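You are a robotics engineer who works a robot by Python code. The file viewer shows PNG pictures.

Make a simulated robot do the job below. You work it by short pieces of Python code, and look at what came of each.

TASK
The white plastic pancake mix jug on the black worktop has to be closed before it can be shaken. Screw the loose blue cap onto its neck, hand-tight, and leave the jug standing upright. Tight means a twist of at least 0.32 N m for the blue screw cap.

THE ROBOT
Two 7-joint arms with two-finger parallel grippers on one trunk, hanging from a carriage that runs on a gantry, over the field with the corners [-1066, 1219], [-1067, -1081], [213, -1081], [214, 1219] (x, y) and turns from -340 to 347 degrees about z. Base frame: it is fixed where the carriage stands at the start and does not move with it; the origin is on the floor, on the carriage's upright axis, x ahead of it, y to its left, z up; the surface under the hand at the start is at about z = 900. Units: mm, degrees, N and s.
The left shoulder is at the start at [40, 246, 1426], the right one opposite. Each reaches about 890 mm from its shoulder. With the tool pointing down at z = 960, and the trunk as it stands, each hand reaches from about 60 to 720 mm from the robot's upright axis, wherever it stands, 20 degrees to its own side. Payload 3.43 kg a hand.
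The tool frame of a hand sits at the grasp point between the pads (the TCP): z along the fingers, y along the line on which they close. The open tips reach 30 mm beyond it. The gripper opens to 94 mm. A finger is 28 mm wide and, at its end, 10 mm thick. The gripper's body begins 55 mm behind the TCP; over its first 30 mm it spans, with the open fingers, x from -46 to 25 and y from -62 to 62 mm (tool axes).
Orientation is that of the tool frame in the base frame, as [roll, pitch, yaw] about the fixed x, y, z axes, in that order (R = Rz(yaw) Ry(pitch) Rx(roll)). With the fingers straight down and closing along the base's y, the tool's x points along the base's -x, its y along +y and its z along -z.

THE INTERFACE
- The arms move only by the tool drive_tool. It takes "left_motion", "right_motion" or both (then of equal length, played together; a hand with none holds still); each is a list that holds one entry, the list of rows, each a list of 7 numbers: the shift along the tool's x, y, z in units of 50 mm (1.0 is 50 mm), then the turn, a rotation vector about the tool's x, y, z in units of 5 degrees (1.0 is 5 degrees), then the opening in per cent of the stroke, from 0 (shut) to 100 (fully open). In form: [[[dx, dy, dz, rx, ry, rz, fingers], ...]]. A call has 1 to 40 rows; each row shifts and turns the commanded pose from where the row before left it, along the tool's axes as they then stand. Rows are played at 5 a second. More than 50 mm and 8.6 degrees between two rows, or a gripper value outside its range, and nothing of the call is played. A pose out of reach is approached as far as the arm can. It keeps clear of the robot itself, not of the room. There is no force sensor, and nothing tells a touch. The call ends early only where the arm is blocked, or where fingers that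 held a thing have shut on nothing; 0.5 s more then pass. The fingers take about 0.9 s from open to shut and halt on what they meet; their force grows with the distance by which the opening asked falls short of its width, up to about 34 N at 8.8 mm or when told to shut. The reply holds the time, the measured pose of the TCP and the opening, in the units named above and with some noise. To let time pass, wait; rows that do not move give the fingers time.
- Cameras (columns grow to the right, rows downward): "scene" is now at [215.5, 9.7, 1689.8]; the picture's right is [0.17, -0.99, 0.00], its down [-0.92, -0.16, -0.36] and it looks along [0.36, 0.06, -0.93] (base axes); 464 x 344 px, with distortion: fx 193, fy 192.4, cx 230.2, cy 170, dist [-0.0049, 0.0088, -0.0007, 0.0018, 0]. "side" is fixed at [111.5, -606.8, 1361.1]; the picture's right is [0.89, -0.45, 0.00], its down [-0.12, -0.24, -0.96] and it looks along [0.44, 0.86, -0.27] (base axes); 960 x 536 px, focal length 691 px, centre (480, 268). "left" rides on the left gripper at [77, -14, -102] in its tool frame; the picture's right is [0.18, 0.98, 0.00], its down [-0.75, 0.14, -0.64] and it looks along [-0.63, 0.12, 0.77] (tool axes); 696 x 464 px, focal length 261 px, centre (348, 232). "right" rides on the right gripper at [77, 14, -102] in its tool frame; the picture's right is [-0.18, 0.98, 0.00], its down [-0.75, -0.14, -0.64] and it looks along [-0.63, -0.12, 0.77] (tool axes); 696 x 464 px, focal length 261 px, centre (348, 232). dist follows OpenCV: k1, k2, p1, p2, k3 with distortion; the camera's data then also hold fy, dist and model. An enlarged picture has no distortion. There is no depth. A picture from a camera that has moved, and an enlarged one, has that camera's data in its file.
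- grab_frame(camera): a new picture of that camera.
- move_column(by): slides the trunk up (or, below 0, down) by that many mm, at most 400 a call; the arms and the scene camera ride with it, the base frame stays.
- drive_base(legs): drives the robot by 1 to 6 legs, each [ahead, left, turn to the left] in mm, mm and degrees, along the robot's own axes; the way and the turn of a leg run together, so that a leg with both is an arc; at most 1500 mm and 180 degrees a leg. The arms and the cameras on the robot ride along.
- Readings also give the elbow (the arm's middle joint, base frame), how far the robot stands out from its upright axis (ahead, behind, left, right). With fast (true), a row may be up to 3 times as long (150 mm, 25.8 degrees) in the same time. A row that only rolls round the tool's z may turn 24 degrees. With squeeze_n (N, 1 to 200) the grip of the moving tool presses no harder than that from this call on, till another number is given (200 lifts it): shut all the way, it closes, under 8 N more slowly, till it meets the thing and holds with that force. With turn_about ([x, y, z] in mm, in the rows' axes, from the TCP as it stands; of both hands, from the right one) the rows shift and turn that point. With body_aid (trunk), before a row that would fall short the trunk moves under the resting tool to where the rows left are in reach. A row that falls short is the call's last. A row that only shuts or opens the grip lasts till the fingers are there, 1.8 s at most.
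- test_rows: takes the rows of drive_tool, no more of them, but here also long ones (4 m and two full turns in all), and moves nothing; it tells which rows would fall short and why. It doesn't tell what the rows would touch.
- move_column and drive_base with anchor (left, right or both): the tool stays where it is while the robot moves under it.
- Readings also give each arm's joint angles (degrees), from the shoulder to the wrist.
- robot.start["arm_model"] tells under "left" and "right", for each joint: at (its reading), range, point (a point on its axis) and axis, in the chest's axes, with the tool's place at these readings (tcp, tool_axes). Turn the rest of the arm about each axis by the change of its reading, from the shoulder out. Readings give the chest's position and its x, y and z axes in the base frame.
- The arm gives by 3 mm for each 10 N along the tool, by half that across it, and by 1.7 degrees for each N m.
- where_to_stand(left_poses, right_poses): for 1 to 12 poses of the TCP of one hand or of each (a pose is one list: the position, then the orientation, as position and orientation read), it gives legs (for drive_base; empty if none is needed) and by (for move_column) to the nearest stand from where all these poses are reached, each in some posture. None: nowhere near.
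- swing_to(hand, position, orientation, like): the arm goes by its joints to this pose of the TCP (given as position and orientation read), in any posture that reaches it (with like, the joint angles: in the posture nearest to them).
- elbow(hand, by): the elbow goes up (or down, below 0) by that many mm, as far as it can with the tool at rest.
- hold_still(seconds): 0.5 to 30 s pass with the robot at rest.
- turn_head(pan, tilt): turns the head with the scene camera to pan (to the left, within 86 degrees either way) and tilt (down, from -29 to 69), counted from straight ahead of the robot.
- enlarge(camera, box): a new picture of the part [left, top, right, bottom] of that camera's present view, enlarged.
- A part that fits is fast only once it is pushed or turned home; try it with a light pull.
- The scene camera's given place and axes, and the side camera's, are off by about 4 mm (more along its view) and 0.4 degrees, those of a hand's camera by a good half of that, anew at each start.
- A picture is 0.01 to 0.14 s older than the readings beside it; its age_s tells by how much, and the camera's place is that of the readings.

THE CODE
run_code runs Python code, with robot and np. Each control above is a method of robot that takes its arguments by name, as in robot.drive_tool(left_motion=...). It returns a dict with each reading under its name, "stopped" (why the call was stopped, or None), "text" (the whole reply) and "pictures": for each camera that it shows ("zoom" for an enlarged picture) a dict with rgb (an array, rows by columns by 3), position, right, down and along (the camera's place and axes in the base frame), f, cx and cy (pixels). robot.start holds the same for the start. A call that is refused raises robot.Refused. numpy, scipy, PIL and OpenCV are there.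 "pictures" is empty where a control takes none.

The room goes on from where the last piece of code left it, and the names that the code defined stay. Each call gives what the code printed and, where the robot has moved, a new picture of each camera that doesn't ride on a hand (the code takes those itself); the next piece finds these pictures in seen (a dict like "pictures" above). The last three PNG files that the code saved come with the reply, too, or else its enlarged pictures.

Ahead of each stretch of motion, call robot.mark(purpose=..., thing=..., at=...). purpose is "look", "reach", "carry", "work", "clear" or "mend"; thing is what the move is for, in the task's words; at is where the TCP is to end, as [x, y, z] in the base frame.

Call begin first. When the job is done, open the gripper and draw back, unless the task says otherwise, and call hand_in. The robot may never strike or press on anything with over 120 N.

Request:
begin()

```text
The code runs in /workdir/runs/start0.
t: 0.0
left_position: [424.0, 324.4, 1303.7]
left_orientation: [180.0, 0.0, 179.9]
left_finger_gap: 93.8
left_joint angles: [-26.7, 135.2, 31.6, 117.6, -66.1, 32.5, 147.7]
left_elbow: [180.1, 474.5, 1637.6]
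right_position: [566.9, -143.4, 999.6]
right_orientation: [179.9, -0.1, -180.0]
right_finger_gap: 94.0
right_joint angles: [26.0, -4.6, -10.6, 77.2, 2.2, -103.5, 9.4]
right_elbow: [214.4, -213.7, 1138.3]
trunk travel left (down, up): [-579.0, 202.0]
robot x, y, heading: [-2.7, 0.2, 0.2]
stands out: [613.0, 94.0, 557.0, 308.0]
chest position: [0.2, -1.1, 1426.3]
chest axes: [[1.0, 0.0, 0.0], [0.0, 1.0, 0.0], [0.0, 0.0, 1.0]]
head pan, tilt: [9.9, 68.8]
at 0 s; pictures: scene, side
```

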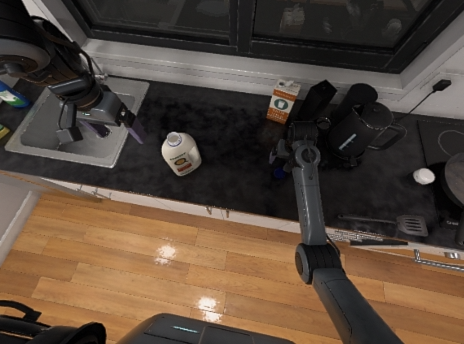

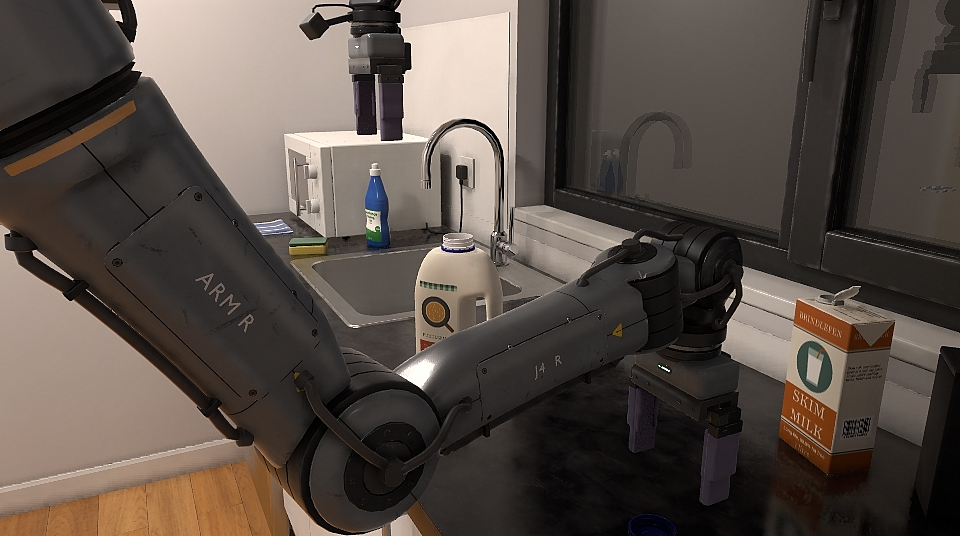

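```python
from PIL import Image
import json
print(robot.start.keys())
print(robot.start['arm_model'])
def save(p,name,scale=1):
    im=Image.fromarray(p['rgb'])
    if scale!=1: im=im.resize((int(im.width*scale),int(im.height*scale)),Image.LANCZOS)
    im.save(name)
def cam(p): return {k:(np.round(v,4).tolist() if not isinstance(v,str) else v) for k,v in p.items() if k!='rgb'}
r=robot.grab_frame(camera='right'); pr0=r['pictures']['right']; save(pr0,'r.png',1.5); print(cam(pr0))
r=robot.grab_frame(camera='left'); pl0=r['pictures']['left']; save(pl0,'l.png',1.5); print(cam(pl0))
r=robot.enlarge(camera='scene',box=[140,100,320,220]); z0=r['pictures']['zoom']; save(z0,'z.png'); print(cam(z0), z0['rgb'].shape)
```

```text
dict_keys(['stopped', 'text', 't', 'left_position', 'left_orientation', 'left_finger_gap', 'left_joint angles', 'left_elbow', 'right_position', 'right_orientation', 'right_finger_gap', 'right_joint angles', 'right_elbow', 'trunk travel left (down, up)', 'robot x, y, heading', 'stands out', 'chest position', 'chest axes', 'head pan, tilt', 'pictures', 'arm_model'])
{'left': {'at': [-26.7, 135.23, 31.57, 117.63, -66.13, 32.47, 147.66], 'range': [[-66.0, 170.0], [-23.0, 147.0], [-147.0, 147.0], [2.0, 144.0], [-84.0, 84.0], [-115.0, 115.0], [-172.0, 172.0]], 'point': [[40.0, 173.2, 0.0], [40.0, 246.2, 0.0], [72.4, 317.8, 64.5], [177.1, 473.2, 213.2], [389.9, 301.6, 133.3], [425.3, 324.1, 67.4], [425.3, 324.1, 12.4]], 'axis': [[0.0, -1.0, 0.0], [0.8933, 0.0, -0.4494], [-0.319, -0.7042, -0.6342], [0.198, 0.6049, -0.7713], [-0.7125, -0.4516, -0.5371], [-0.5354, 0.8446, 0.0002], [-0.0001, -0.0003, 1.0]], 'slides': [False, False, False, False, False, False, False], 'tcp': [425.4, 324.2, -122.6], 'tool_axes': [[-1.0, -0.0006, -0.0001], [-0.0006, 1.0, 0.0003], [0.0001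, 0.0003, -1.0]]}, 'right': {'at': [25.96, -4.65, -10.61, 77.18, 2.18, -103.52, 9.45], 'range': [[-66.0, 170.0], [-23.0, 147.0], [-147.0, 147.0], [2.0, 144.0], [-84.0, 84.0], [-115.0, 115.0], [-172.0, 172.0]], 'point': [[40.0, -173.2, 0.0], [40.0, -246.2, 0.0], [84.3, -237.9, -91.1], [215.2, -213.0, -289.7], [491.9, -156.1, -254.0], [566.9, -143.6, -235.7], [566.9, -143.6, -290.7]], 'axis': [[0.0, -1.0, 0.0], [-0.8991, 0.0, -0.4377], [0.4362, 0.081, -0.8962], [0.2004, -0.9797, 0.009], [0.2307, 0.0383, -0.9723], [0.1641, -0.9864, 0.0001], [0.0001, -0.0001, -1.0]], 'slides': [False, False, False, False, False, False, False], 'tcp': [566.9, -143.6, -425.7], 'tool_axes': [[-1.0, 0.0, -0.0001], [0.0, 1.0, -0.0001], [0.0001, -0.0001, -1.0]]}}
{'position': [490.4, -130.0, 1101.4], 'right': [0.1843, 0.9829, -0.0002], 'down': [0.7531, -0.1411, 0.6427], 'along': [0.6317, -0.1187, -0.7662], 'f': 261.0, 'cx': 348.0, 'cy': 232.0, 'age_s': 0.015}
{'position': [350.2, 310.8, 1406.7], 'right': [-0.1856, 0.9826, -0.0007], 'down': [0.754, 0.1429, 0.6411], 'along': [0.6301, 0.1185, -0.7674], 'f': 261.0, 'cx': 348.0, 'cy': 232.0, 'age_s': 0.031}
{'position': [215.5, 9.7, 1689.8], 'right': [0.172, -0.9851, 0.0], 'down': [-0.9181, -0.1603, -0.3624], 'along': [0.357, 0.0623, -0.932], 'f': 497.1, 'cx': 233.0, 'cy': 199.6, 'age_s': 0.022} (348, 464, 3)
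at 0 s; pictures: r.png, l.png, z.png
```

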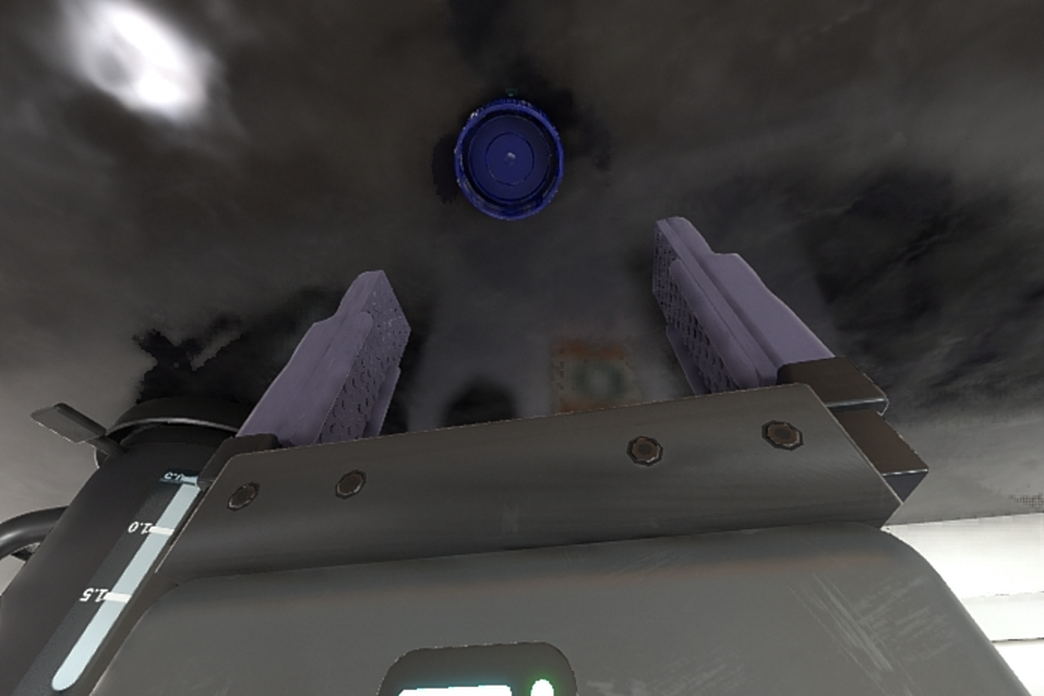

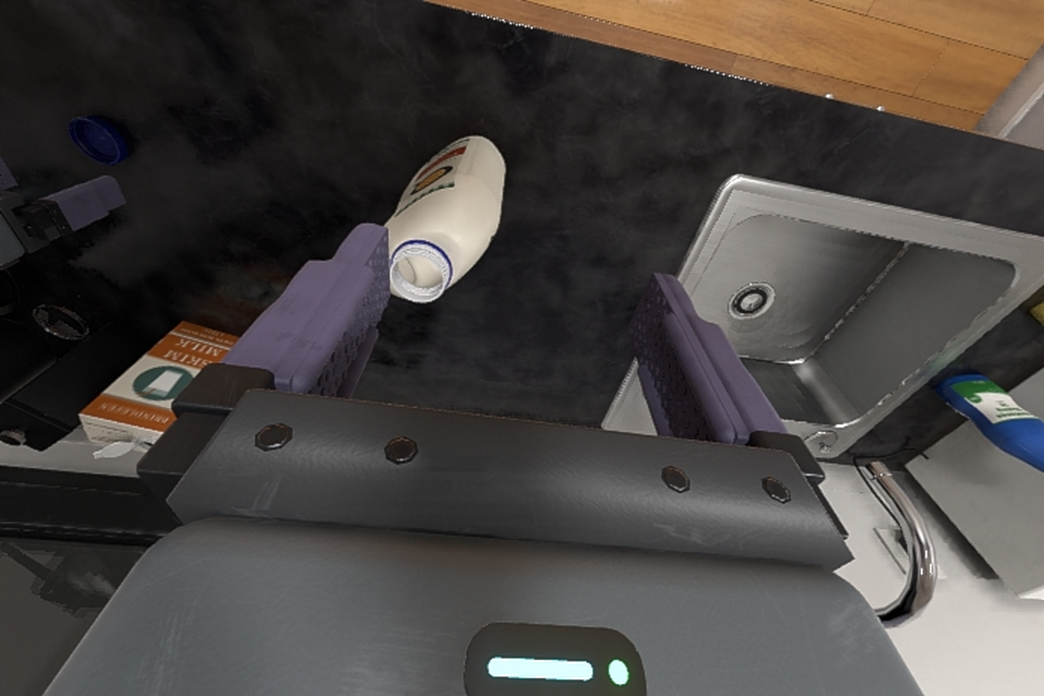

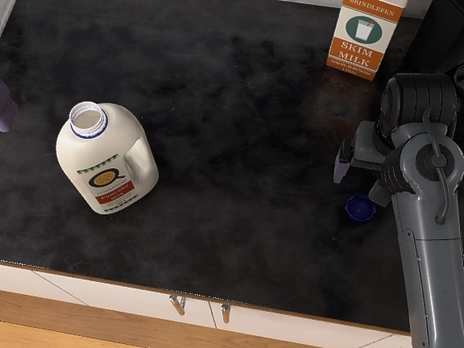

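```python
def zoom(c,box,name,scale=1):
    r=robot.enlarge(camera=c,box=box); z=r['pictures']['zoom']; save(z,name,scale); print(cam(z), z['rgb'].shape); return z
zc_r=zoom('right',[280,60,400,150],'a.png',1.3)
zc_s=zoom('side',[590,466,715,536],'b.png')
zc_l=zoom('left',[20,60,120,130],'c.png',1.3)
```

```text
{'position': [490.4, -130.0, 1101.4], 'right': [0.1843, 0.9829, -0.0002], 'down': [0.7531, -0.1411, 0.6427], 'along': [0.6317, -0.1187, -0.7662], 'f': 1345.4, 'cx': 389.2, 'cy': 886.8, 'age_s': 0.015} (464, 696, 3)
{'position': [111.5, -606.8, 1361.1], 'right': [0.8909, -0.4541, 0.0], 'down': [-0.1224, -0.2402, -0.963], 'along': [0.4373, 0.8579, -0.2696], 'f': 5292.7, 'cx': -840.9, 'cy': -1516.1, 'age_s': 0.016} (536, 960, 3)
{'position': [350.2, 310.8, 1406.7], 'right': [-0.1856, 0.9826, -0.0007], 'down': [0.754, 0.1429, 0.6411], 'along': [0.6301, 0.1185, -0.7674], 'f': 1729.8, 'cx': 2190.7, 'cy': 1140.1, 'age_s': 0.031} (464, 696, 3)
at 0 s; pictures: a.png, b.png, c.png
```

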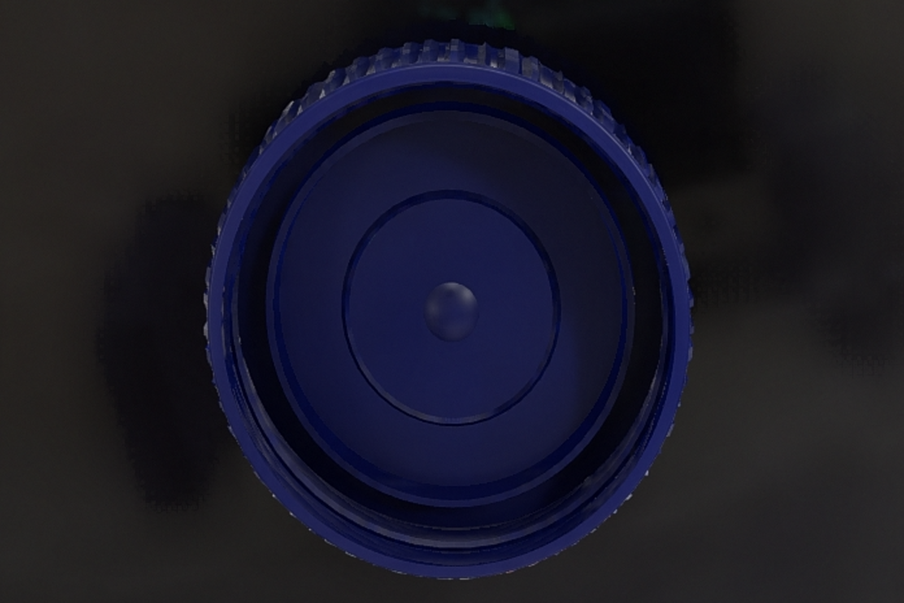

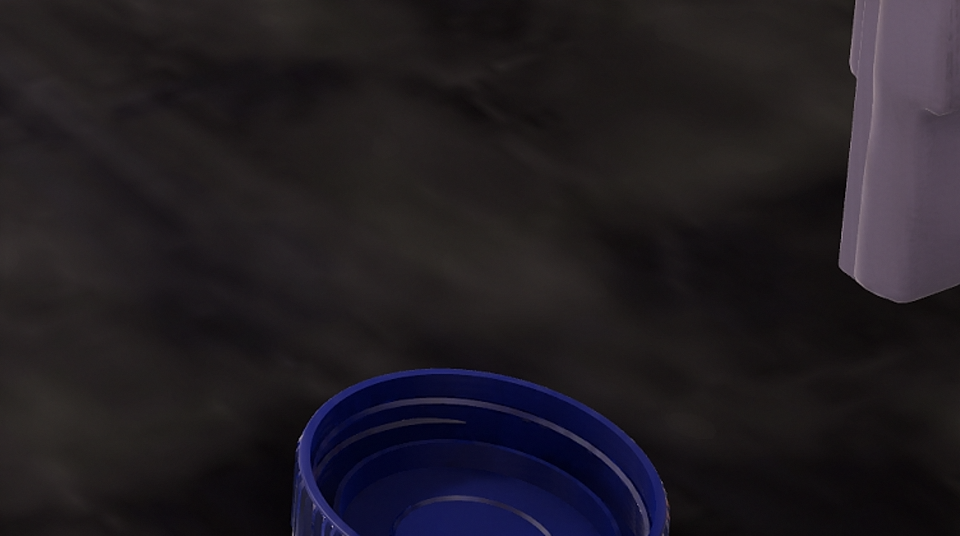

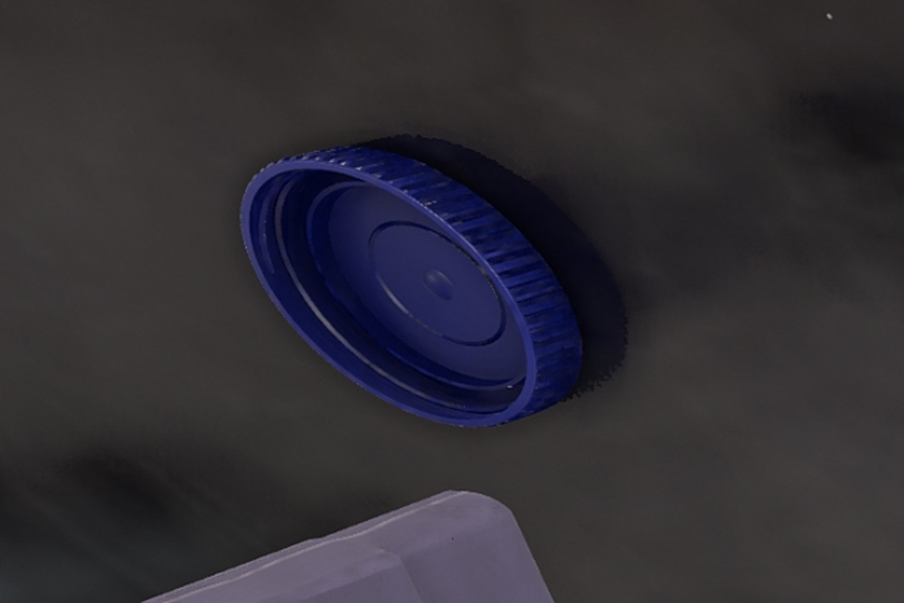

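```python
zj_s=zoom('side',[340,220,580,354],'a.png')
zj_sc=zoom('scene',[145,122,222,180],'b.png',2)
zj_l=zoom('left',[205,80,400,210],'c.png',1.5)
```

```text
{'position': [111.5, -606.8, 1361.1], 'right': [0.8909, -0.4541, 0.0], 'down': [-0.1224, -0.2402, -0.963], 'along': [0.4373, 0.8579, -0.2696], 'f': 2764.9, 'cx': 560.0, 'cy': 192.0, 'age_s': 0.016} (536, 960, 3)
{'position': [215.5, 9.7, 1689.8], 'right': [0.172, -0.9851, 0.0], 'down': [-0.9181, -0.1603, -0.3624], 'along': [0.357, 0.0623, -0.932], 'f': 1151.2, 'cx': 511.4, 'cy': 287.6, 'age_s': 0.022} (348, 464, 3)
{'position': [350.2, 310.8, 1406.7], 'right': [-0.1856, 0.9826, -0.0007], 'down': [0.754, 0.1429, 0.6411], 'along': [0.6301, 0.1185, -0.7674], 'f': 931.4, 'cx': 510.4, 'cy': 542.5, 'age_s': 0.031} (464, 696, 3)
at 0 s; pictures: a.png, b.png, c.png
```

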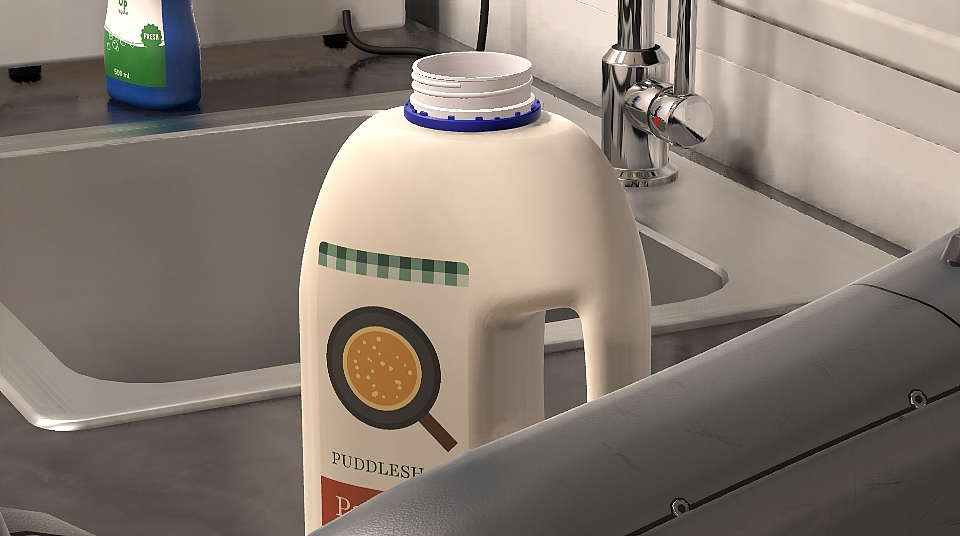

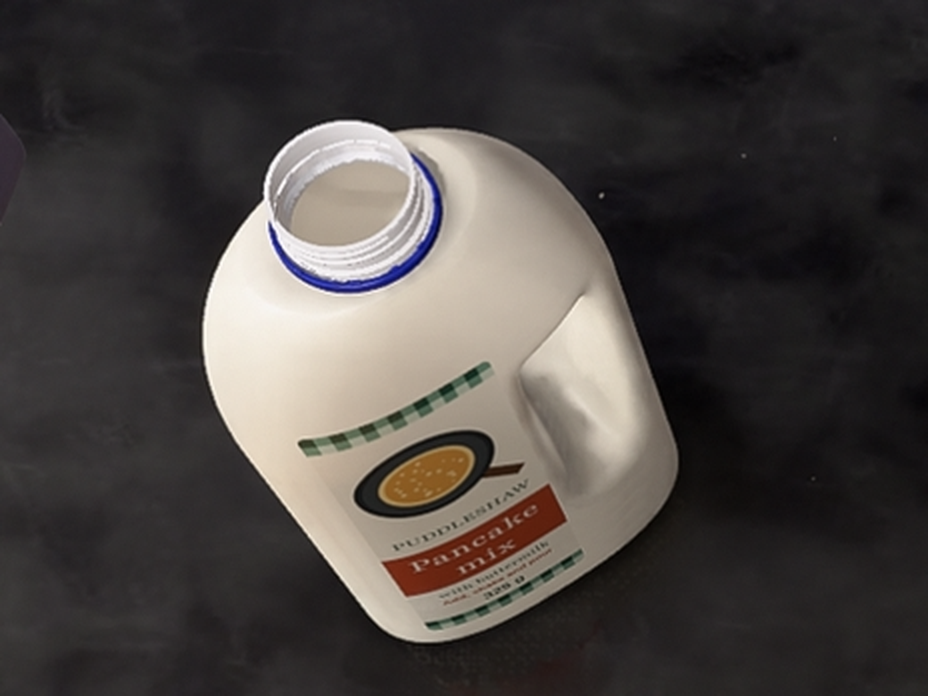

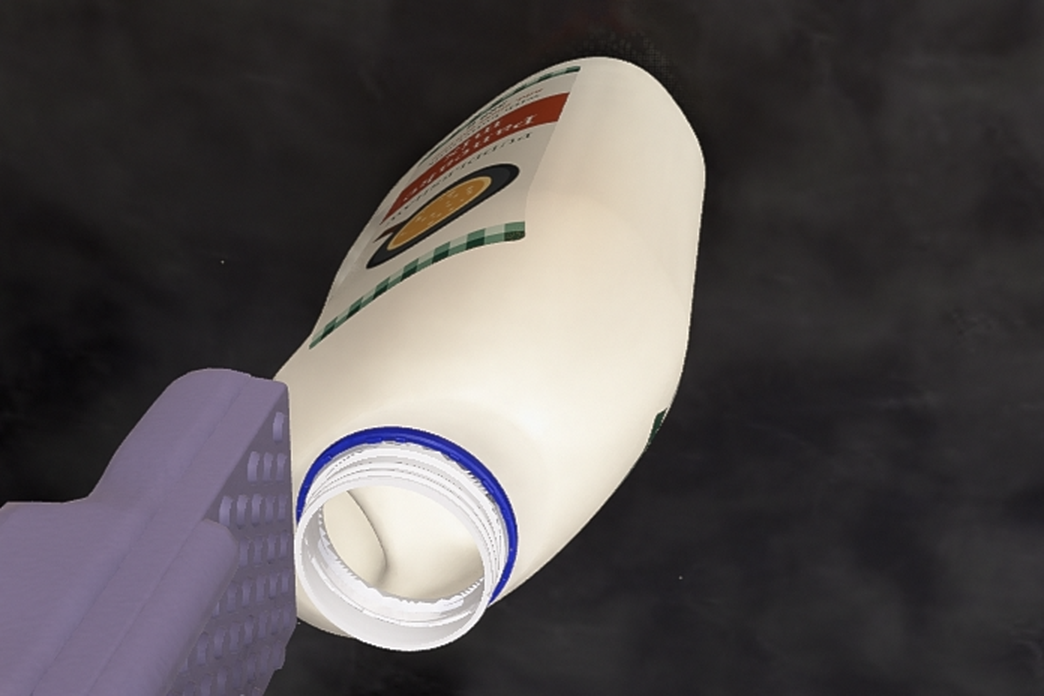

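```python
from scipy.optimize import least_squares
from scipy.spatial.transform import Rotation as Rot, Slerp
import cv2
def ray(p,u,v):
    d=np.array(p['along'])+np.array(p['right'])*(u-p['cx'])/p['f']+np.array(p['down'])*(v-p['cy'])/p['f']
    return np.array(p['position'],float), d/np.linalg.norm(d)
def proj(p,X):
    X=np.atleast_2d(X)-np.array(p['position'])
    z=X@np.array(p['along'])
    return np.stack([p['cx']+p['f']*(X@np.array(p['right']))/z, p['cy']+p['f']*(X@np.array(p['down']))/z],1)
def tri(obs):
    A=np.zeros((3,3));b=np.zeros(3);rs=[]
    for p,u,v in obs:
        o,d=ray(p,u,v);M=np.eye(3)-np.outer(d,d);A+=M;b+=M@o;rs.append((o,M))
    X=np.linalg.solve(A,b)
    return X,[round(float(np.linalg.norm(M@(X-o))),2) for o,M in rs]
def onz(p,u,v,z):
    o,d=ray(p,u,v); return o+d*(z-o[2])/d[2]
print(tri([(zc_r,452/1.3,311/1.3),(zc_l,437/1.3,284/1.3)]))
print(tri([(zc_r,452/1.3,311/1.3),(zc_l,437/1.3,284/1.3),(zc_s,472,545),(z0,359,208)]))
print(tri([(zj_s,472,66),(zj_sc,340/2,183/2),(zj_l,392/1.5,563/1.5)]))
def fitc(P):
    P=np.array(P)[:,:2];A=np.c_[2*P,np.ones(len(P))];s=np.linalg.lstsq(A,(P**2).sum(1),rcond=None)[0]
    r=np.sqrt(s[2]+s[0]**2+s[1]**2);return s[:2].round(1),round(r,2),np.round(np.linalg.norm(P-s[:2],axis=1)-r,2)
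for z in (905,910,915,920):
    print(z,fitc([onz(zc_r,u/1.3,v/1.3,z) for u,v in [(450,63),(210,310),(689,310),(455,577),(300,118),(610,131),(275,493),(620,500)]]))
    print(z,fitc([onz(zc_l,u/1.3,v/1.3,z) for u,v in [(242,212),(300,162),(400,191),(500,279),(536,365),(478,426),(380,398),(280,305)]]))
    print(z,fitc([onz(zc_s,u,v,z) for u,v in [(299,455),(340,392),(440,368),(560,395),(640,451),(668,510),(325,514)]]))
```

```text
(array([ 540.17085588, -144.26632224,  907.81175393]), [2.3, 2.3])
(array([ 540.29893944, -146.8665951 ,  905.80126201]), [2.83, 3.1, 1.95, 3.7])
(array([ 514.1867693 ,  256.027895  , 1137.88016402]), [3.52, 5.68, 3.51])
905 (array([ 541.5, -145.7]), np.float64(25.21), array([ 0.05, -0.06,  0.03,  0.14, -0.14,  0.14,  0.09, -0.26]))
905 (array([ 548.2, -157. ]), np.float64(24.2), array([ 0.32, -0.07, -0.05,  0.06, -0.04, -0.06,  0.27, -0.44]))
905 (array([ 554.1, -135.2]), np.float64(24.25), array([ 0.02,  0.05,  0.26, -0.26, -0.26,  0.33, -0.14]))
910 (array([ 540.2, -145.3]), np.float64(24.57), array([ 0.05, -0.06,  0.03,  0.14, -0.14,  0.14,  0.09, -0.25]))
910 (array([ 546.3, -152.3]), np.float64(23.96), array([ 0.32, -0.07, -0.05,  0.06, -0.04, -0.06,  0.26, -0.44]))
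910 (array([ 549.2, -140.3]), np.float64(23.99), array([ 0.02,  0.05,  0.25, -0.26, -0.25,  0.32, -0.14]))
915 (array([ 538.9, -144.9]), np.float64(23.93), array([ 0.05, -0.06,  0.03,  0.14, -0.14,  0.13,  0.09, -0.24]))
915 (array([ 544.3, -147.6]), np.float64(23.72), array([ 0.31, -0.07, -0.05,  0.06, -0.04, -0.06,  0.26, -0.43]))
915 (array([ 544.4, -145.5]), np.float64(23.72), array([ 0.02,  0.05,  0.25, -0.25, -0.25,  0.32, -0.14]))
920 (array([ 537.6, -144.5]), np.float64(23.28), array([ 0.04, -0.06,  0.03,  0.13, -0.13,  0.13,  0.09, -0.24]))
920 (array([ 542.3, -143. ]), np.float64(23.48), array([ 0.31, -0.07, -0.05,  0.06, -0.04, -0.06,  0.26, -0.43]))
920 (array([ 539.5, -150.7]), np.float64(23.46), array([ 0.02,  0.05,  0.25, -0.25, -0.25,  0.32, -0.14]))
at 0 s; pictures: none, as the robot has not moved
```

```python
zn_s=zoom('side',[398,215,518,282],'a.png')
zg_s=zoom('side',[560,340,860,520],'b.png')
zgl_s=zoom('side',[230,0,510,156],'c.png')
for z in (1130,1134,1138,1142):
    print(z,fitc([onz(zj_sc,u/2,v/2,z) for u,v in [(265,193),(290,141),(350,120),(400,140),(416,178),(390,225),(330,247),(283,230)]]))
    print(z,fitc([onz(zj_l,u/1.5,v/1.5,z) for u,v in [(295,545),(320,497),(380,476),(450,502),(487,575),(465,632),(410,652),(330,617)]]))
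```

```text
{'position': [111.5, -606.8, 1361.1], 'right': [0.8909, -0.4541, 0.0], 'down': [-0.1224, -0.2402, -0.963], 'along': [0.4373, 0.8579, -0.2696], 'f': 5529.7, 'cx': 656.0, 'cy': 424.0, 'age_s': 0.016} (536, 960, 3)
{'position': [111.5, -606.8, 1361.1], 'right': [0.8909, -0.4541, 0.0], 'down': [-0.1224, -0.2402, -0.963], 'along': [0.4373, 0.8579, -0.2696], 'f': 2058.3, 'cx': -204.9, 'cy': -214.4, 'age_s': 0.016} (536, 960, 3)
{'position': [111.5, -606.8, 1361.1], 'right': [0.8909, -0.4541, 0.0], 'down': [-0.1224, -0.2402, -0.963], 'along': [0.4373, 0.8579, -0.2696], 'f': 2369.9, 'cx': 857.1, 'cy': 918.9, 'age_s': 0.016} (536, 960, 3)
1130 (array([513. , 255.2]), np.float64(20.64), array([ 0.24, -0.04, -0.29,  0.01,  0.45, -0.27, -0.2 ,  0.09]))
1130 (array([522. , 257.9]), np.float64(21.82), array([-0.13, -0.15,  0.49,  0.27, -0.93,  0.1 ,  0.8 , -0.49]))
1134 (array([510.9, 253.5]), np.float64(20.49), array([ 0.24, -0.04, -0.28,  0.01,  0.45, -0.27, -0.2 ,  0.09]))
1134 (array([519.5, 258.6]), np.float64(21.5), array([-0.13, -0.15,  0.48,  0.27, -0.92,  0.1 ,  0.79, -0.49]))
1138 (array([508.8, 251.7]), np.float64(20.34), array([ 0.24, -0.04, -0.28,  0.01,  0.45, -0.26, -0.2 ,  0.09]))
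1138 (array([517. , 259.4]), np.float64(21.19), array([-0.13, -0.15,  0.47,  0.26, -0.91,  0.1 ,  0.78, -0.48]))
1142 (array([506.7, 250. ]), np.float64(20.2), array([ 0.24, -0.04, -0.28,  0.01,  0.44, -0.26, -0.2 ,  0.09]))
1142 (array([514.6, 260.2]), np.float64(20.87), array([-0.13, -0.15,  0.47,  0.26, -0.89,  0.1 ,  0.77, -0.47]))
at 0 s; pictures: a.png, b.png, c.png
```

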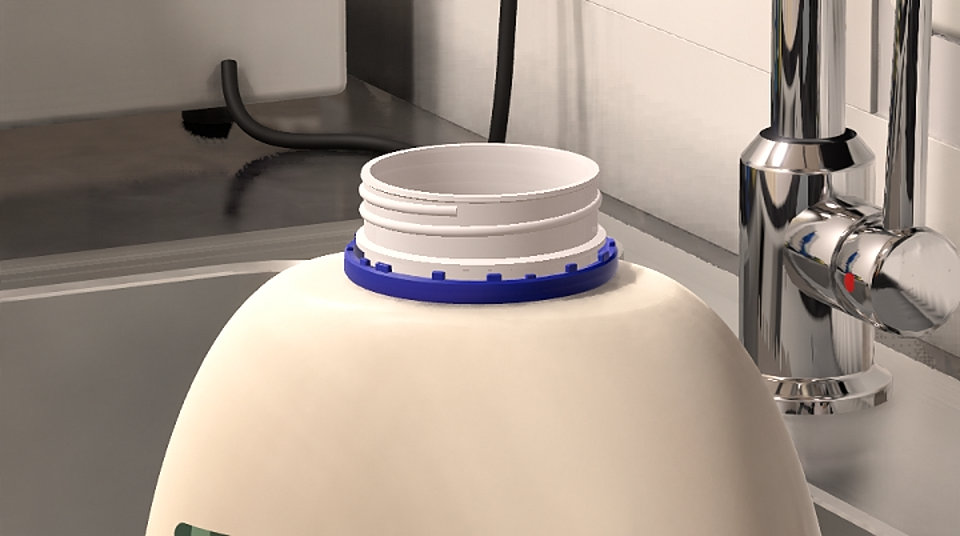

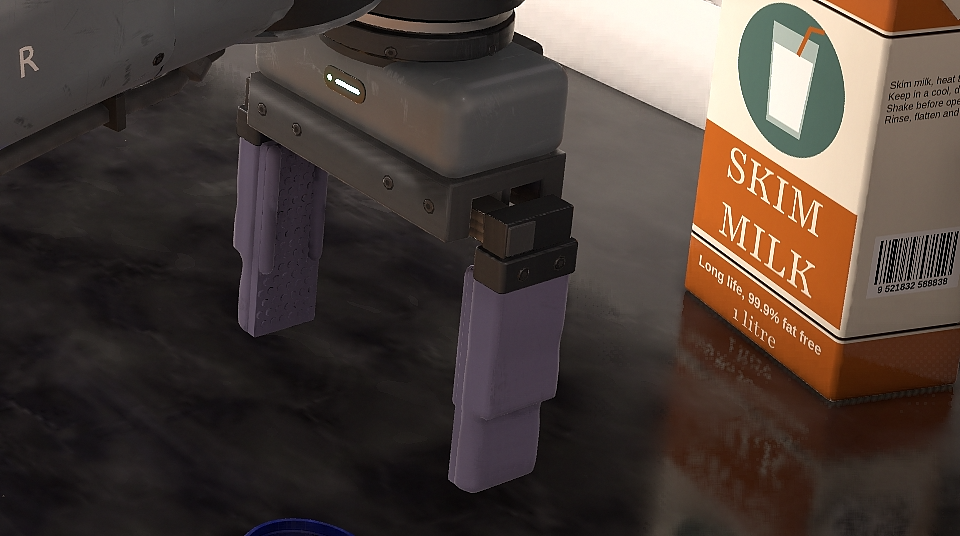

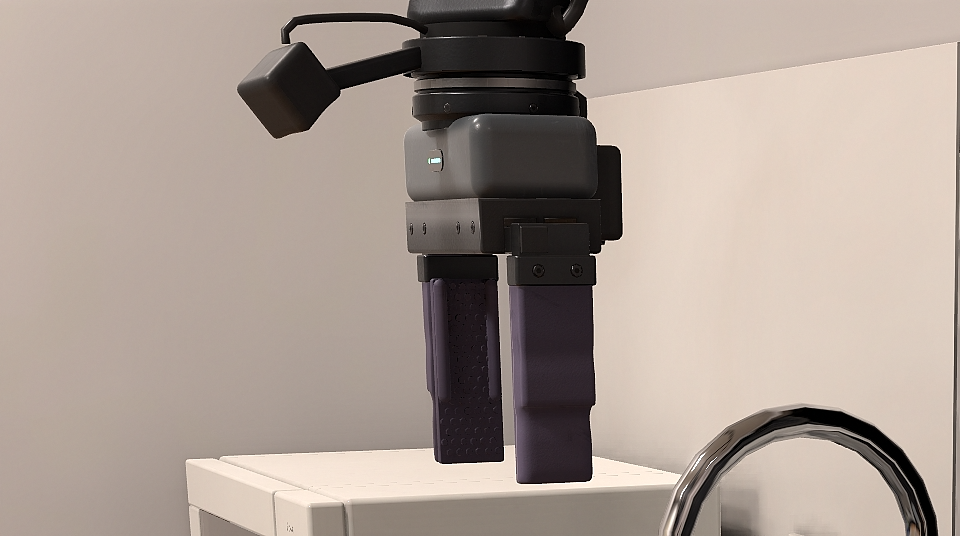

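```python
r=robot.grab_frame(camera='side'); print(r.keys()); print(r['text'])
from PIL import ImageDraw
def Rof(o): return Rot.from_euler('xyz',o,degrees=True).as_matrix()
def overlay(p,pts,name,scale=1,lines=None,col='lime'):
    im=Image.fromarray(p['rgb']); 
    if scale!=1: im=im.resize((int(im.width*scale),int(im.height*scale)),Image.LANCZOS)
    d=ImageDraw.Draw(im)
    if pts is not None and len(pts):
        for u,v in proj(p,pts)*scale: d.ellipse([u-1.5,v-1.5,u+1.5,v+1.5],fill=col)
    if lines:
        for L in lines:
            d.line([tuple(x) for x in proj(p,L)*scale],fill='red',width=1)
    im.save(name)
def fingerpts(P,R,g):
    return np.array([P+R@np.array([x,s*(g/2+t),30]) for x in(-14,14) for s in(-1,1) for t in(0,10)])
S=robot.start
overlay(zg_s,fingerpts(np.array(S['right_position']),Rof(S['right_orientation']),94),'a.png')
overlay(zgl_s,fingerpts(np.array(S['left_position']),Rof(S['left_orientation']),94),'b.png')
overlay(pr0,fingerpts(np.array(S['right_position']),Rof(S['right_orientation']),94),'c.png',1.5)
for i in range(4):
    r=robot.grab_frame(camera='left'); print(cam(r['pictures']['left']), r.get('left_position'))
```

```text
dict_keys(['stopped', 'text', 'taken', 'pictures'])
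taken
{'position': [350.2, 310.8, 1406.7], 'right': [-0.1856, 0.9826, -0.0007], 'down': [0.754, 0.1429, 0.6411], 'along': [0.6301, 0.1185, -0.7674], 'f': 261.0, 'cx': 348.0, 'cy': 232.0, 'age_s': 0.031} None
{'position': [350.2, 310.8, 1406.7], 'right': [-0.1856, 0.9826, -0.0007], 'down': [0.754, 0.1429, 0.6411], 'along': [0.6301, 0.1185, -0.7674], 'f': 261.0, 'cx': 348.0, 'cy': 232.0, 'age_s': 0.031} None
{'position': [350.2, 310.8, 1406.7], 'right': [-0.1856, 0.9826, -0.0007], 'down': [0.754, 0.1429, 0.6411], 'along': [0.6301, 0.1185, -0.7674], 'f': 261.0, 'cx': 348.0, 'cy': 232.0, 'age_s': 0.031} None
{'position': [350.2, 310.8, 1406.7], 'right': [-0.1856, 0.9826, -0.0007], 'down': [0.754, 0.1429, 0.6411], 'along': [0.6301, 0.1185, -0.7674], 'f': 261.0, 'cx': 348.0, 'cy': 232.0, 'age_s': 0.031} None
at 0 s; pictures: a.png, b.png, c.png
```

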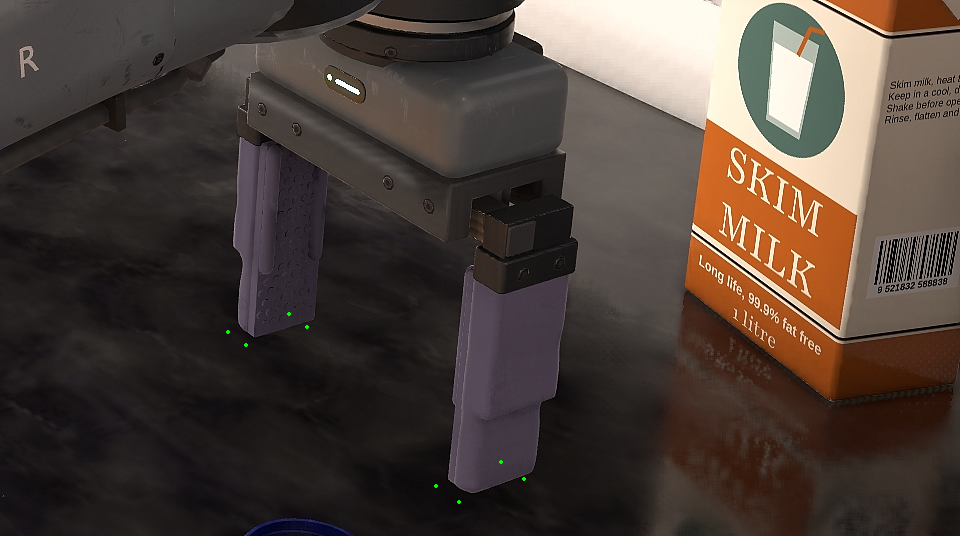

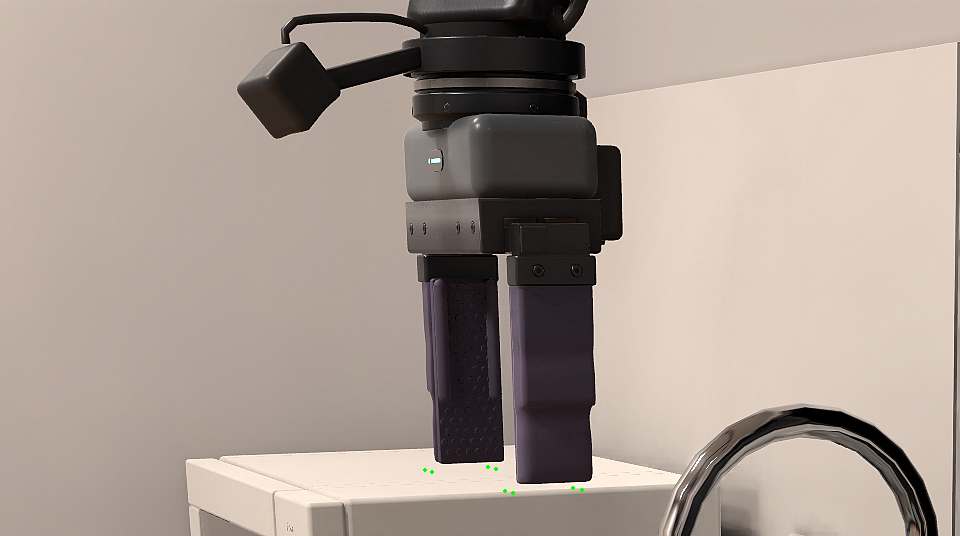

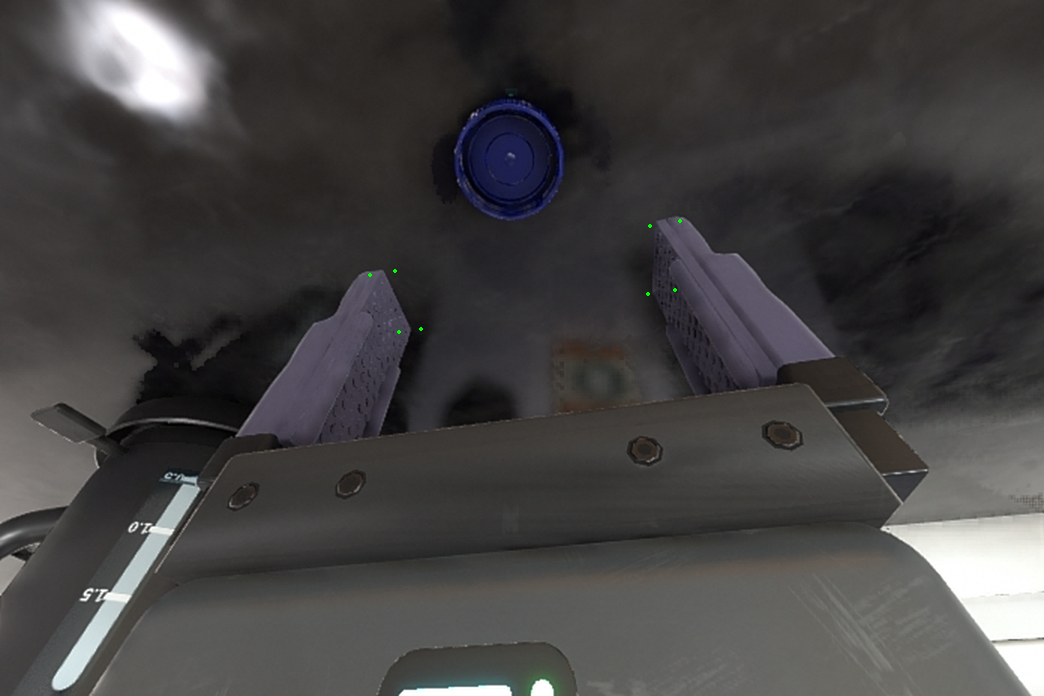

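```python
def zq(c,box):
    return robot.enlarge(camera=c,box=box)['pictures']['zoom']
def gam(a,g=0.6): return (255*(a/255.)**g).astype(np.uint8)
def montage(zs,name,cols=2,g=0.6):
    h,w=zs[0]['rgb'].shape[:2]; rows=(len(zs)+cols-1)//cols
    M=np.zeros((h*rows,w*cols,3),np.uint8)
    for i,z in enumerate(zs): M[(i//cols)*h:(i//cols+1)*h,(i%cols)*w:(i%cols+1)*w]=gam(z['rgb'],g)
    Image.fromarray(M).save(name)
fr1=zq('right',[200,165,320,245]); fr2=zq('right',[390,135,510,215])
fl1=zq('left',[186,135,306,215]); fl2=zq('left',[376,165,496,245])
montage([fr1,fr2,fl1,fl2],'a.png')
fs1=zq('side',[590,405,710,472]); fs2=zq('side',[660,450,780,517]); 
montage([fs1,fs2],'b.png',1)
fs3=zq('side',[320,85,440,152]); montage([fs3],'c.png',1)
```

```text
at 0 s; pictures: a.png, b.png, c.png
```

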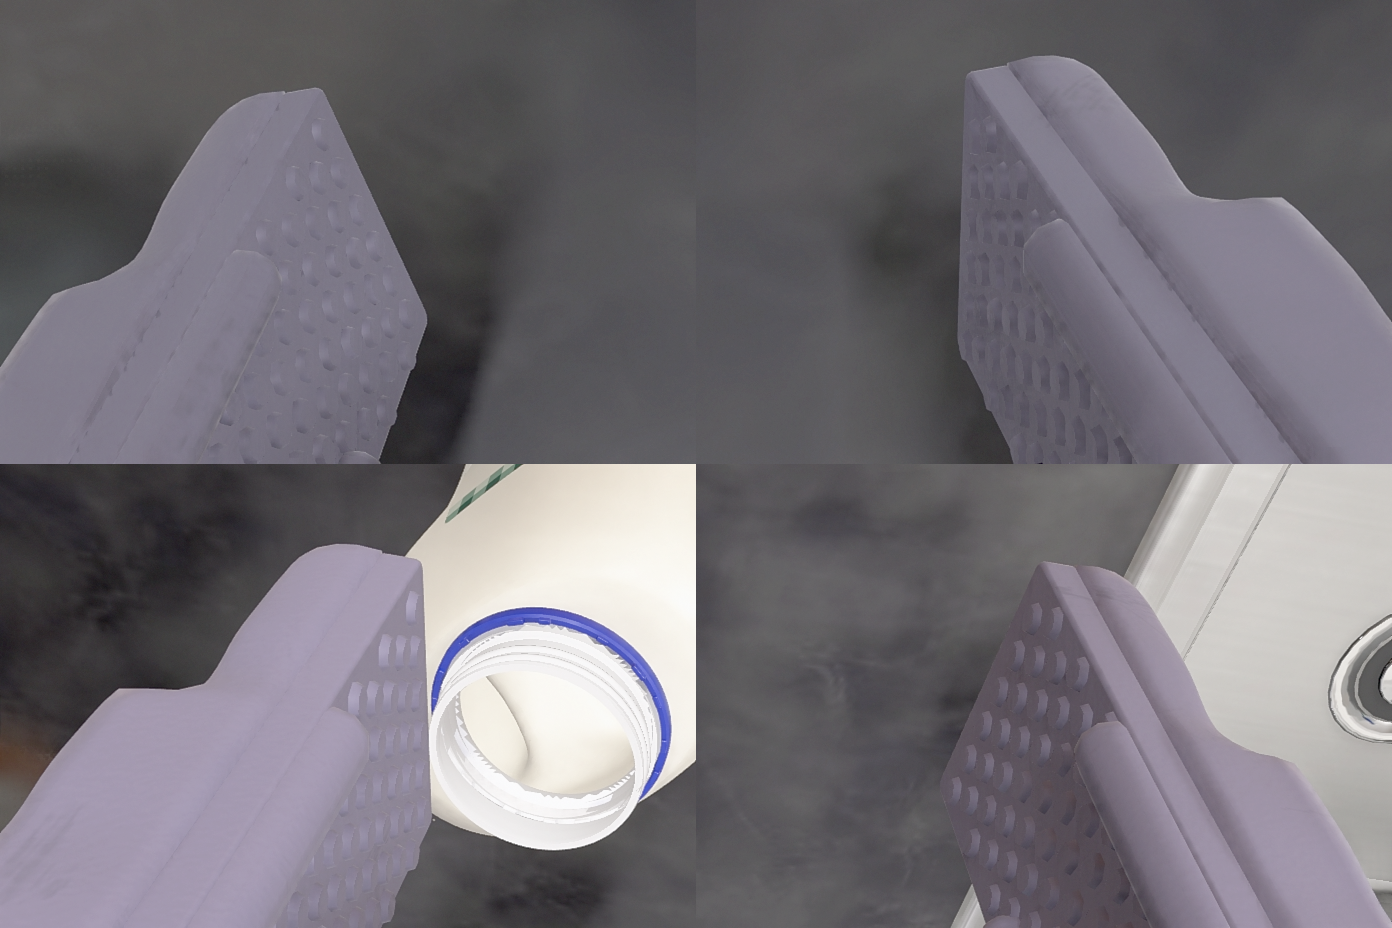

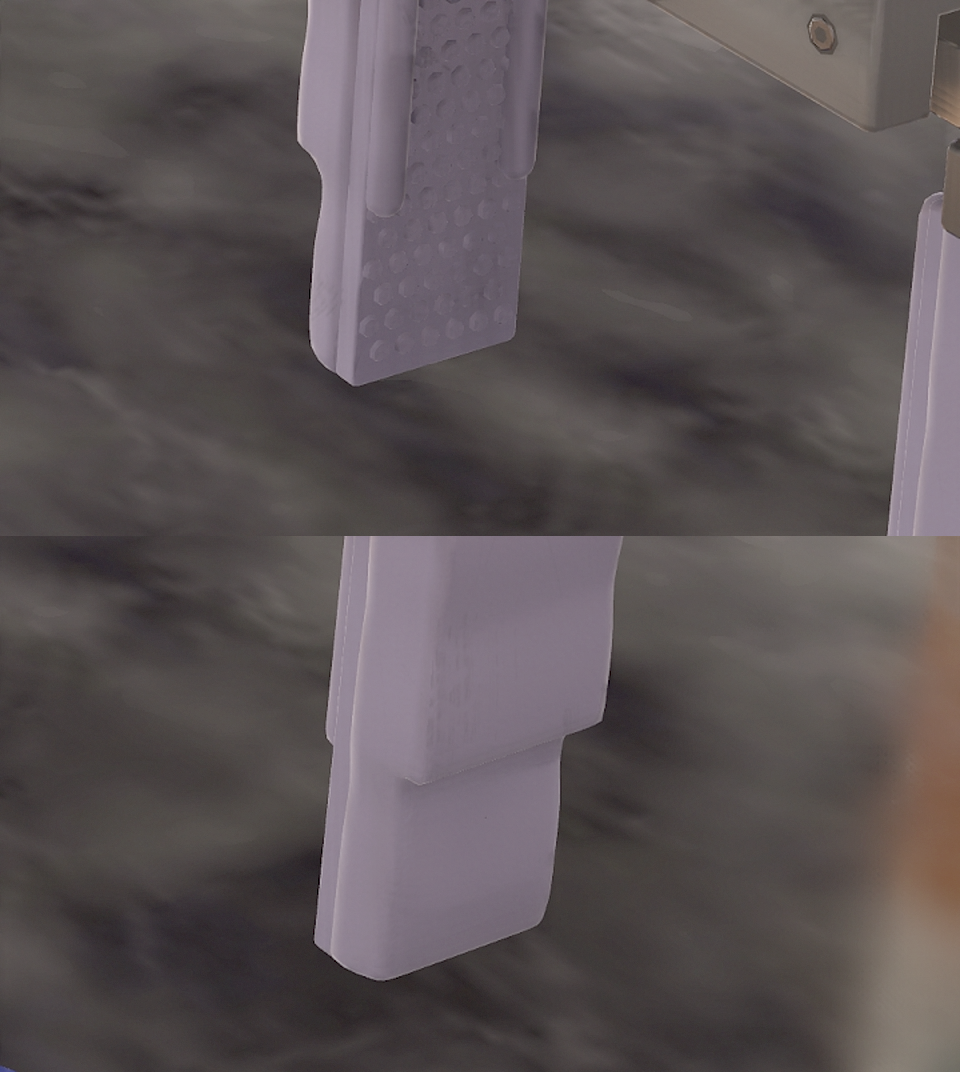

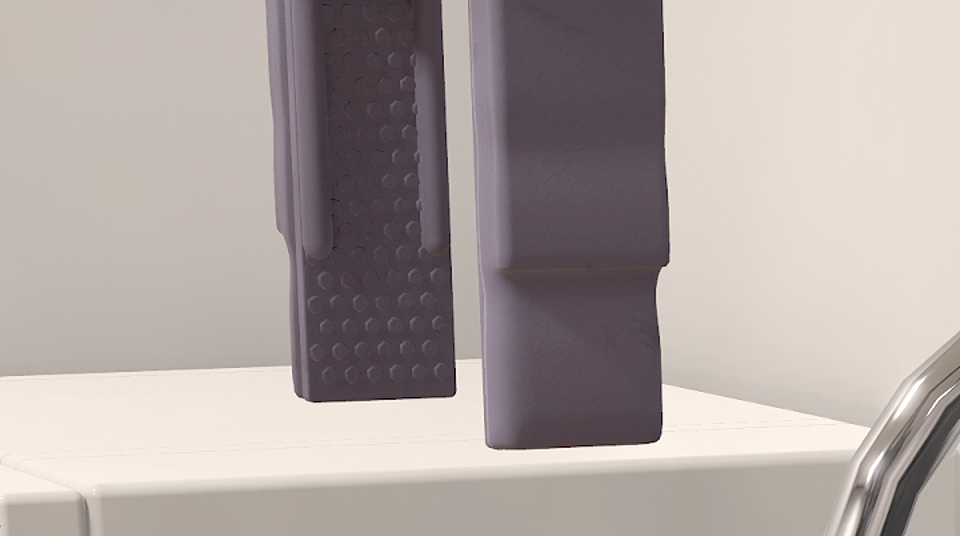

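```python
def corr(p,c):
    # c: 3 shift (camera axes, mm), 3 rotvec (camera axes, deg)
    B=np.array([p['right'],p['down'],p['along']],float).T
    B2=B@Rot.from_rotvec(np.radians(c[3:6])).as_matrix()
    q=dict(p); q['position']=np.array(p['position'])+B@c[:3]; q['right'],q['down'],q['along']=B2.T
    return q
PR0=np.array([566.9,-143.6,999.8]); RR0=Rof([180,0,180]); PL0=np.array([425.4,324.4,1303.9]); RL0=Rof([180,0,180])
zc_sc=zq('scene',[240,142,317,200]); montage([zc_sc],'c.png',1)
capobs=[('r',zc_r,np.array([(450,63),(210,310),(689,310),(455,577),(300,118),(610,131),(275,493),(620,500)])/1.3),
('l',zc_l,np.array([(242,212),(300,162),(400,191),(500,279),(536,365),(478,426),(380,398),(280,305)])/1.3),
('s',zc_s,np.array([(299,455),(340,392),(440,368),(560,395),(640,451),(668,510),(325,514)]))]
neckobs=[('c',zj_sc,np.array([(265,193),(290,141),(350,120),(400,140),(416,178),(390,225),(330,247),(283,230)])/2),
('l',fl1,np.array([(429,745),(455,692),(520,672),(590,695),(636,770),(610,831),(555,850),(470,815)])-[0,464]),
('s',zn_s,np.array([(367,172),(484,143),(599,169),(484,199),(410,150),(560,149),(410,192),(560,191)]))]
tipobs=[('r',fr1,'R',(1,-1),(321,87)),('r',fr1,'R',(-1,-1),(428,320)),('r',fr2,'R',(1,1),(966-696,72)),('r',fr2,'R',(-1,1),(957-696,342)),
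('l',fl1,'L',(1,-1),(422,559-464)),('l',fl1,'L',(-1,-1),(432,820-464)),('l',fl2,'L',(1,1),(1041-696,561-464)),('l',fl2,'L',(-1,1),(940-696,787-464)),
('s',fs1,'R',(1,1),(355,387)),('s',fs1,'R',(-1,1),(515,338)),('s',fs2,'R',(1,-1),(313,944-536)),
('s',fs3,'L',(1,1),(310,403)),('s',fs3,'L',(-1,1),(456,397))]
idx={'r':0,'l':6,'s':12,'c':18}
def circres(p,uv,C,r,n=np.array([0,0,1.])):
    a=np.cross(n,[1,0.1,0.03]);a/=np.linalg.norm(a);b=np.cross(n,a)
    out=[]
    for u,v in uv:
        o,d=ray(p,u,v); t=((C-o)@n)/(d@n); X=o+t*d-C; rr=np.linalg.norm(X); e=X/rr; tg=np.cross(n,e)
        m=np.cross(tg,d); m/=np.linalg.norm(m)
        out.append((rr-r)*abs(m@e)/t*p['f'])
    return np.array(out)
def res(x):
    out=[]
    for k,i in idx.items():
        s=np.array([2.2,2.2,3.5,.22,.22,.22]) if k in 'rl' else np.array([3.5,3.5,6,.35,.35,.35])
        out+=list(x[i:i+6]/s)
    w,h=x[24:26]; C=x[26:29]; rc=x[29]; N=x[30:33]; rn=x[33]; tz=x[34]
    out.append((tz-30)/0.5)
    for k,p,H,(sx,sy),uv in tipobs:
        P,R=(PR0,RR0) if H=='R' else (PL0,RL0)
        out+=list((proj(corr(p,x[idx[k]:idx[k]+6]),P+R@np.array([sx*w,sy*h,tz]))[0]-uv)/(2.5 if k!='s' else 4))
    for k,p,uv in capobs: out+=list(circres(corr(p,x[idx[k]:idx[k]+6]),uv,C,rc)/2)
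    for k,p,uv in neckobs: out+=list(circres(corr(p,x[idx[k]:idx[k]+6]),uv,N,rn)/2)
    D=np.r_[C[:2],x[35]]
    out+=list((proj(corr(zc_r,x[0:6]),D)[0]-np.array([452,311])/1.3)/2)
    out+=list((proj(corr(zc_l,x[6:12]),D)[0]-np.array([437,284])/1.3)/2)
    out+=list((proj(corr(z0,x[18:24]),C)[0]-np.array([360.5,207.5]))/1.5)
    return np.array(out)
x0=np.r_[np.zeros(24),13,50,540,-145,917,23.6,514,256,1138,20.5,30,906]
sol=least_squares(res,x0); X=sol.x
np.set_printoptions(suppress=True,precision=2,linewidth=150)
print(X[:24].reshape(4,6)); print(X[24:]); print(sol.cost, np.sqrt(np.diag(np.linalg.inv(sol.jac.T@sol.jac)))[24:])
CAL={k:X[i:i+6] for k,i in idx.items()}
def circ(C,r,n=np.array([0,0,1.]),m=72):
    a=np.cross(n,[1,0.1,0.03]);a/=np.linalg.norm(a);b=np.cross(n,a);t=np.linspace(0,2*np.pi,m+1)
    return np.array(C)+r*(np.outer(np.cos(t),a)+np.outer(np.sin(t),b))
C=X[26:29];N=X[30:33]
overlay(corr(zc_l,CAL['l']),None,'a.png',1.5,[circ(C,X[29]),circ(C-[0,0,13],24)])
overlay(corr(zn_s,CAL['s']),None,'b.png',1,[circ(N,X[33]),circ(N-[0,0,15],24)])
```

```text
[[ 1.08 -0.01  5.96  0.05  0.03  0.23]
 [ 0.08 -2.01  2.36  0.04  0.14  0.17]
 [-1.16  0.27  0.86 -0.15 -0.11  0.07]
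 [-2.27 -2.71 -2.21  0.3  -0.27  0.06]]
[  13.81   48.08  542.23 -143.93  912.2    23.7   515.91  260.5  1137.23   20.38   29.83  901.25]
13.83027952952056 [0.12 0.26 0.34 0.21 0.73 0.12 0.35 0.28 0.63 0.13 0.48 1.  ]
at 0 s; pictures: c.png, a.png, b.png
```

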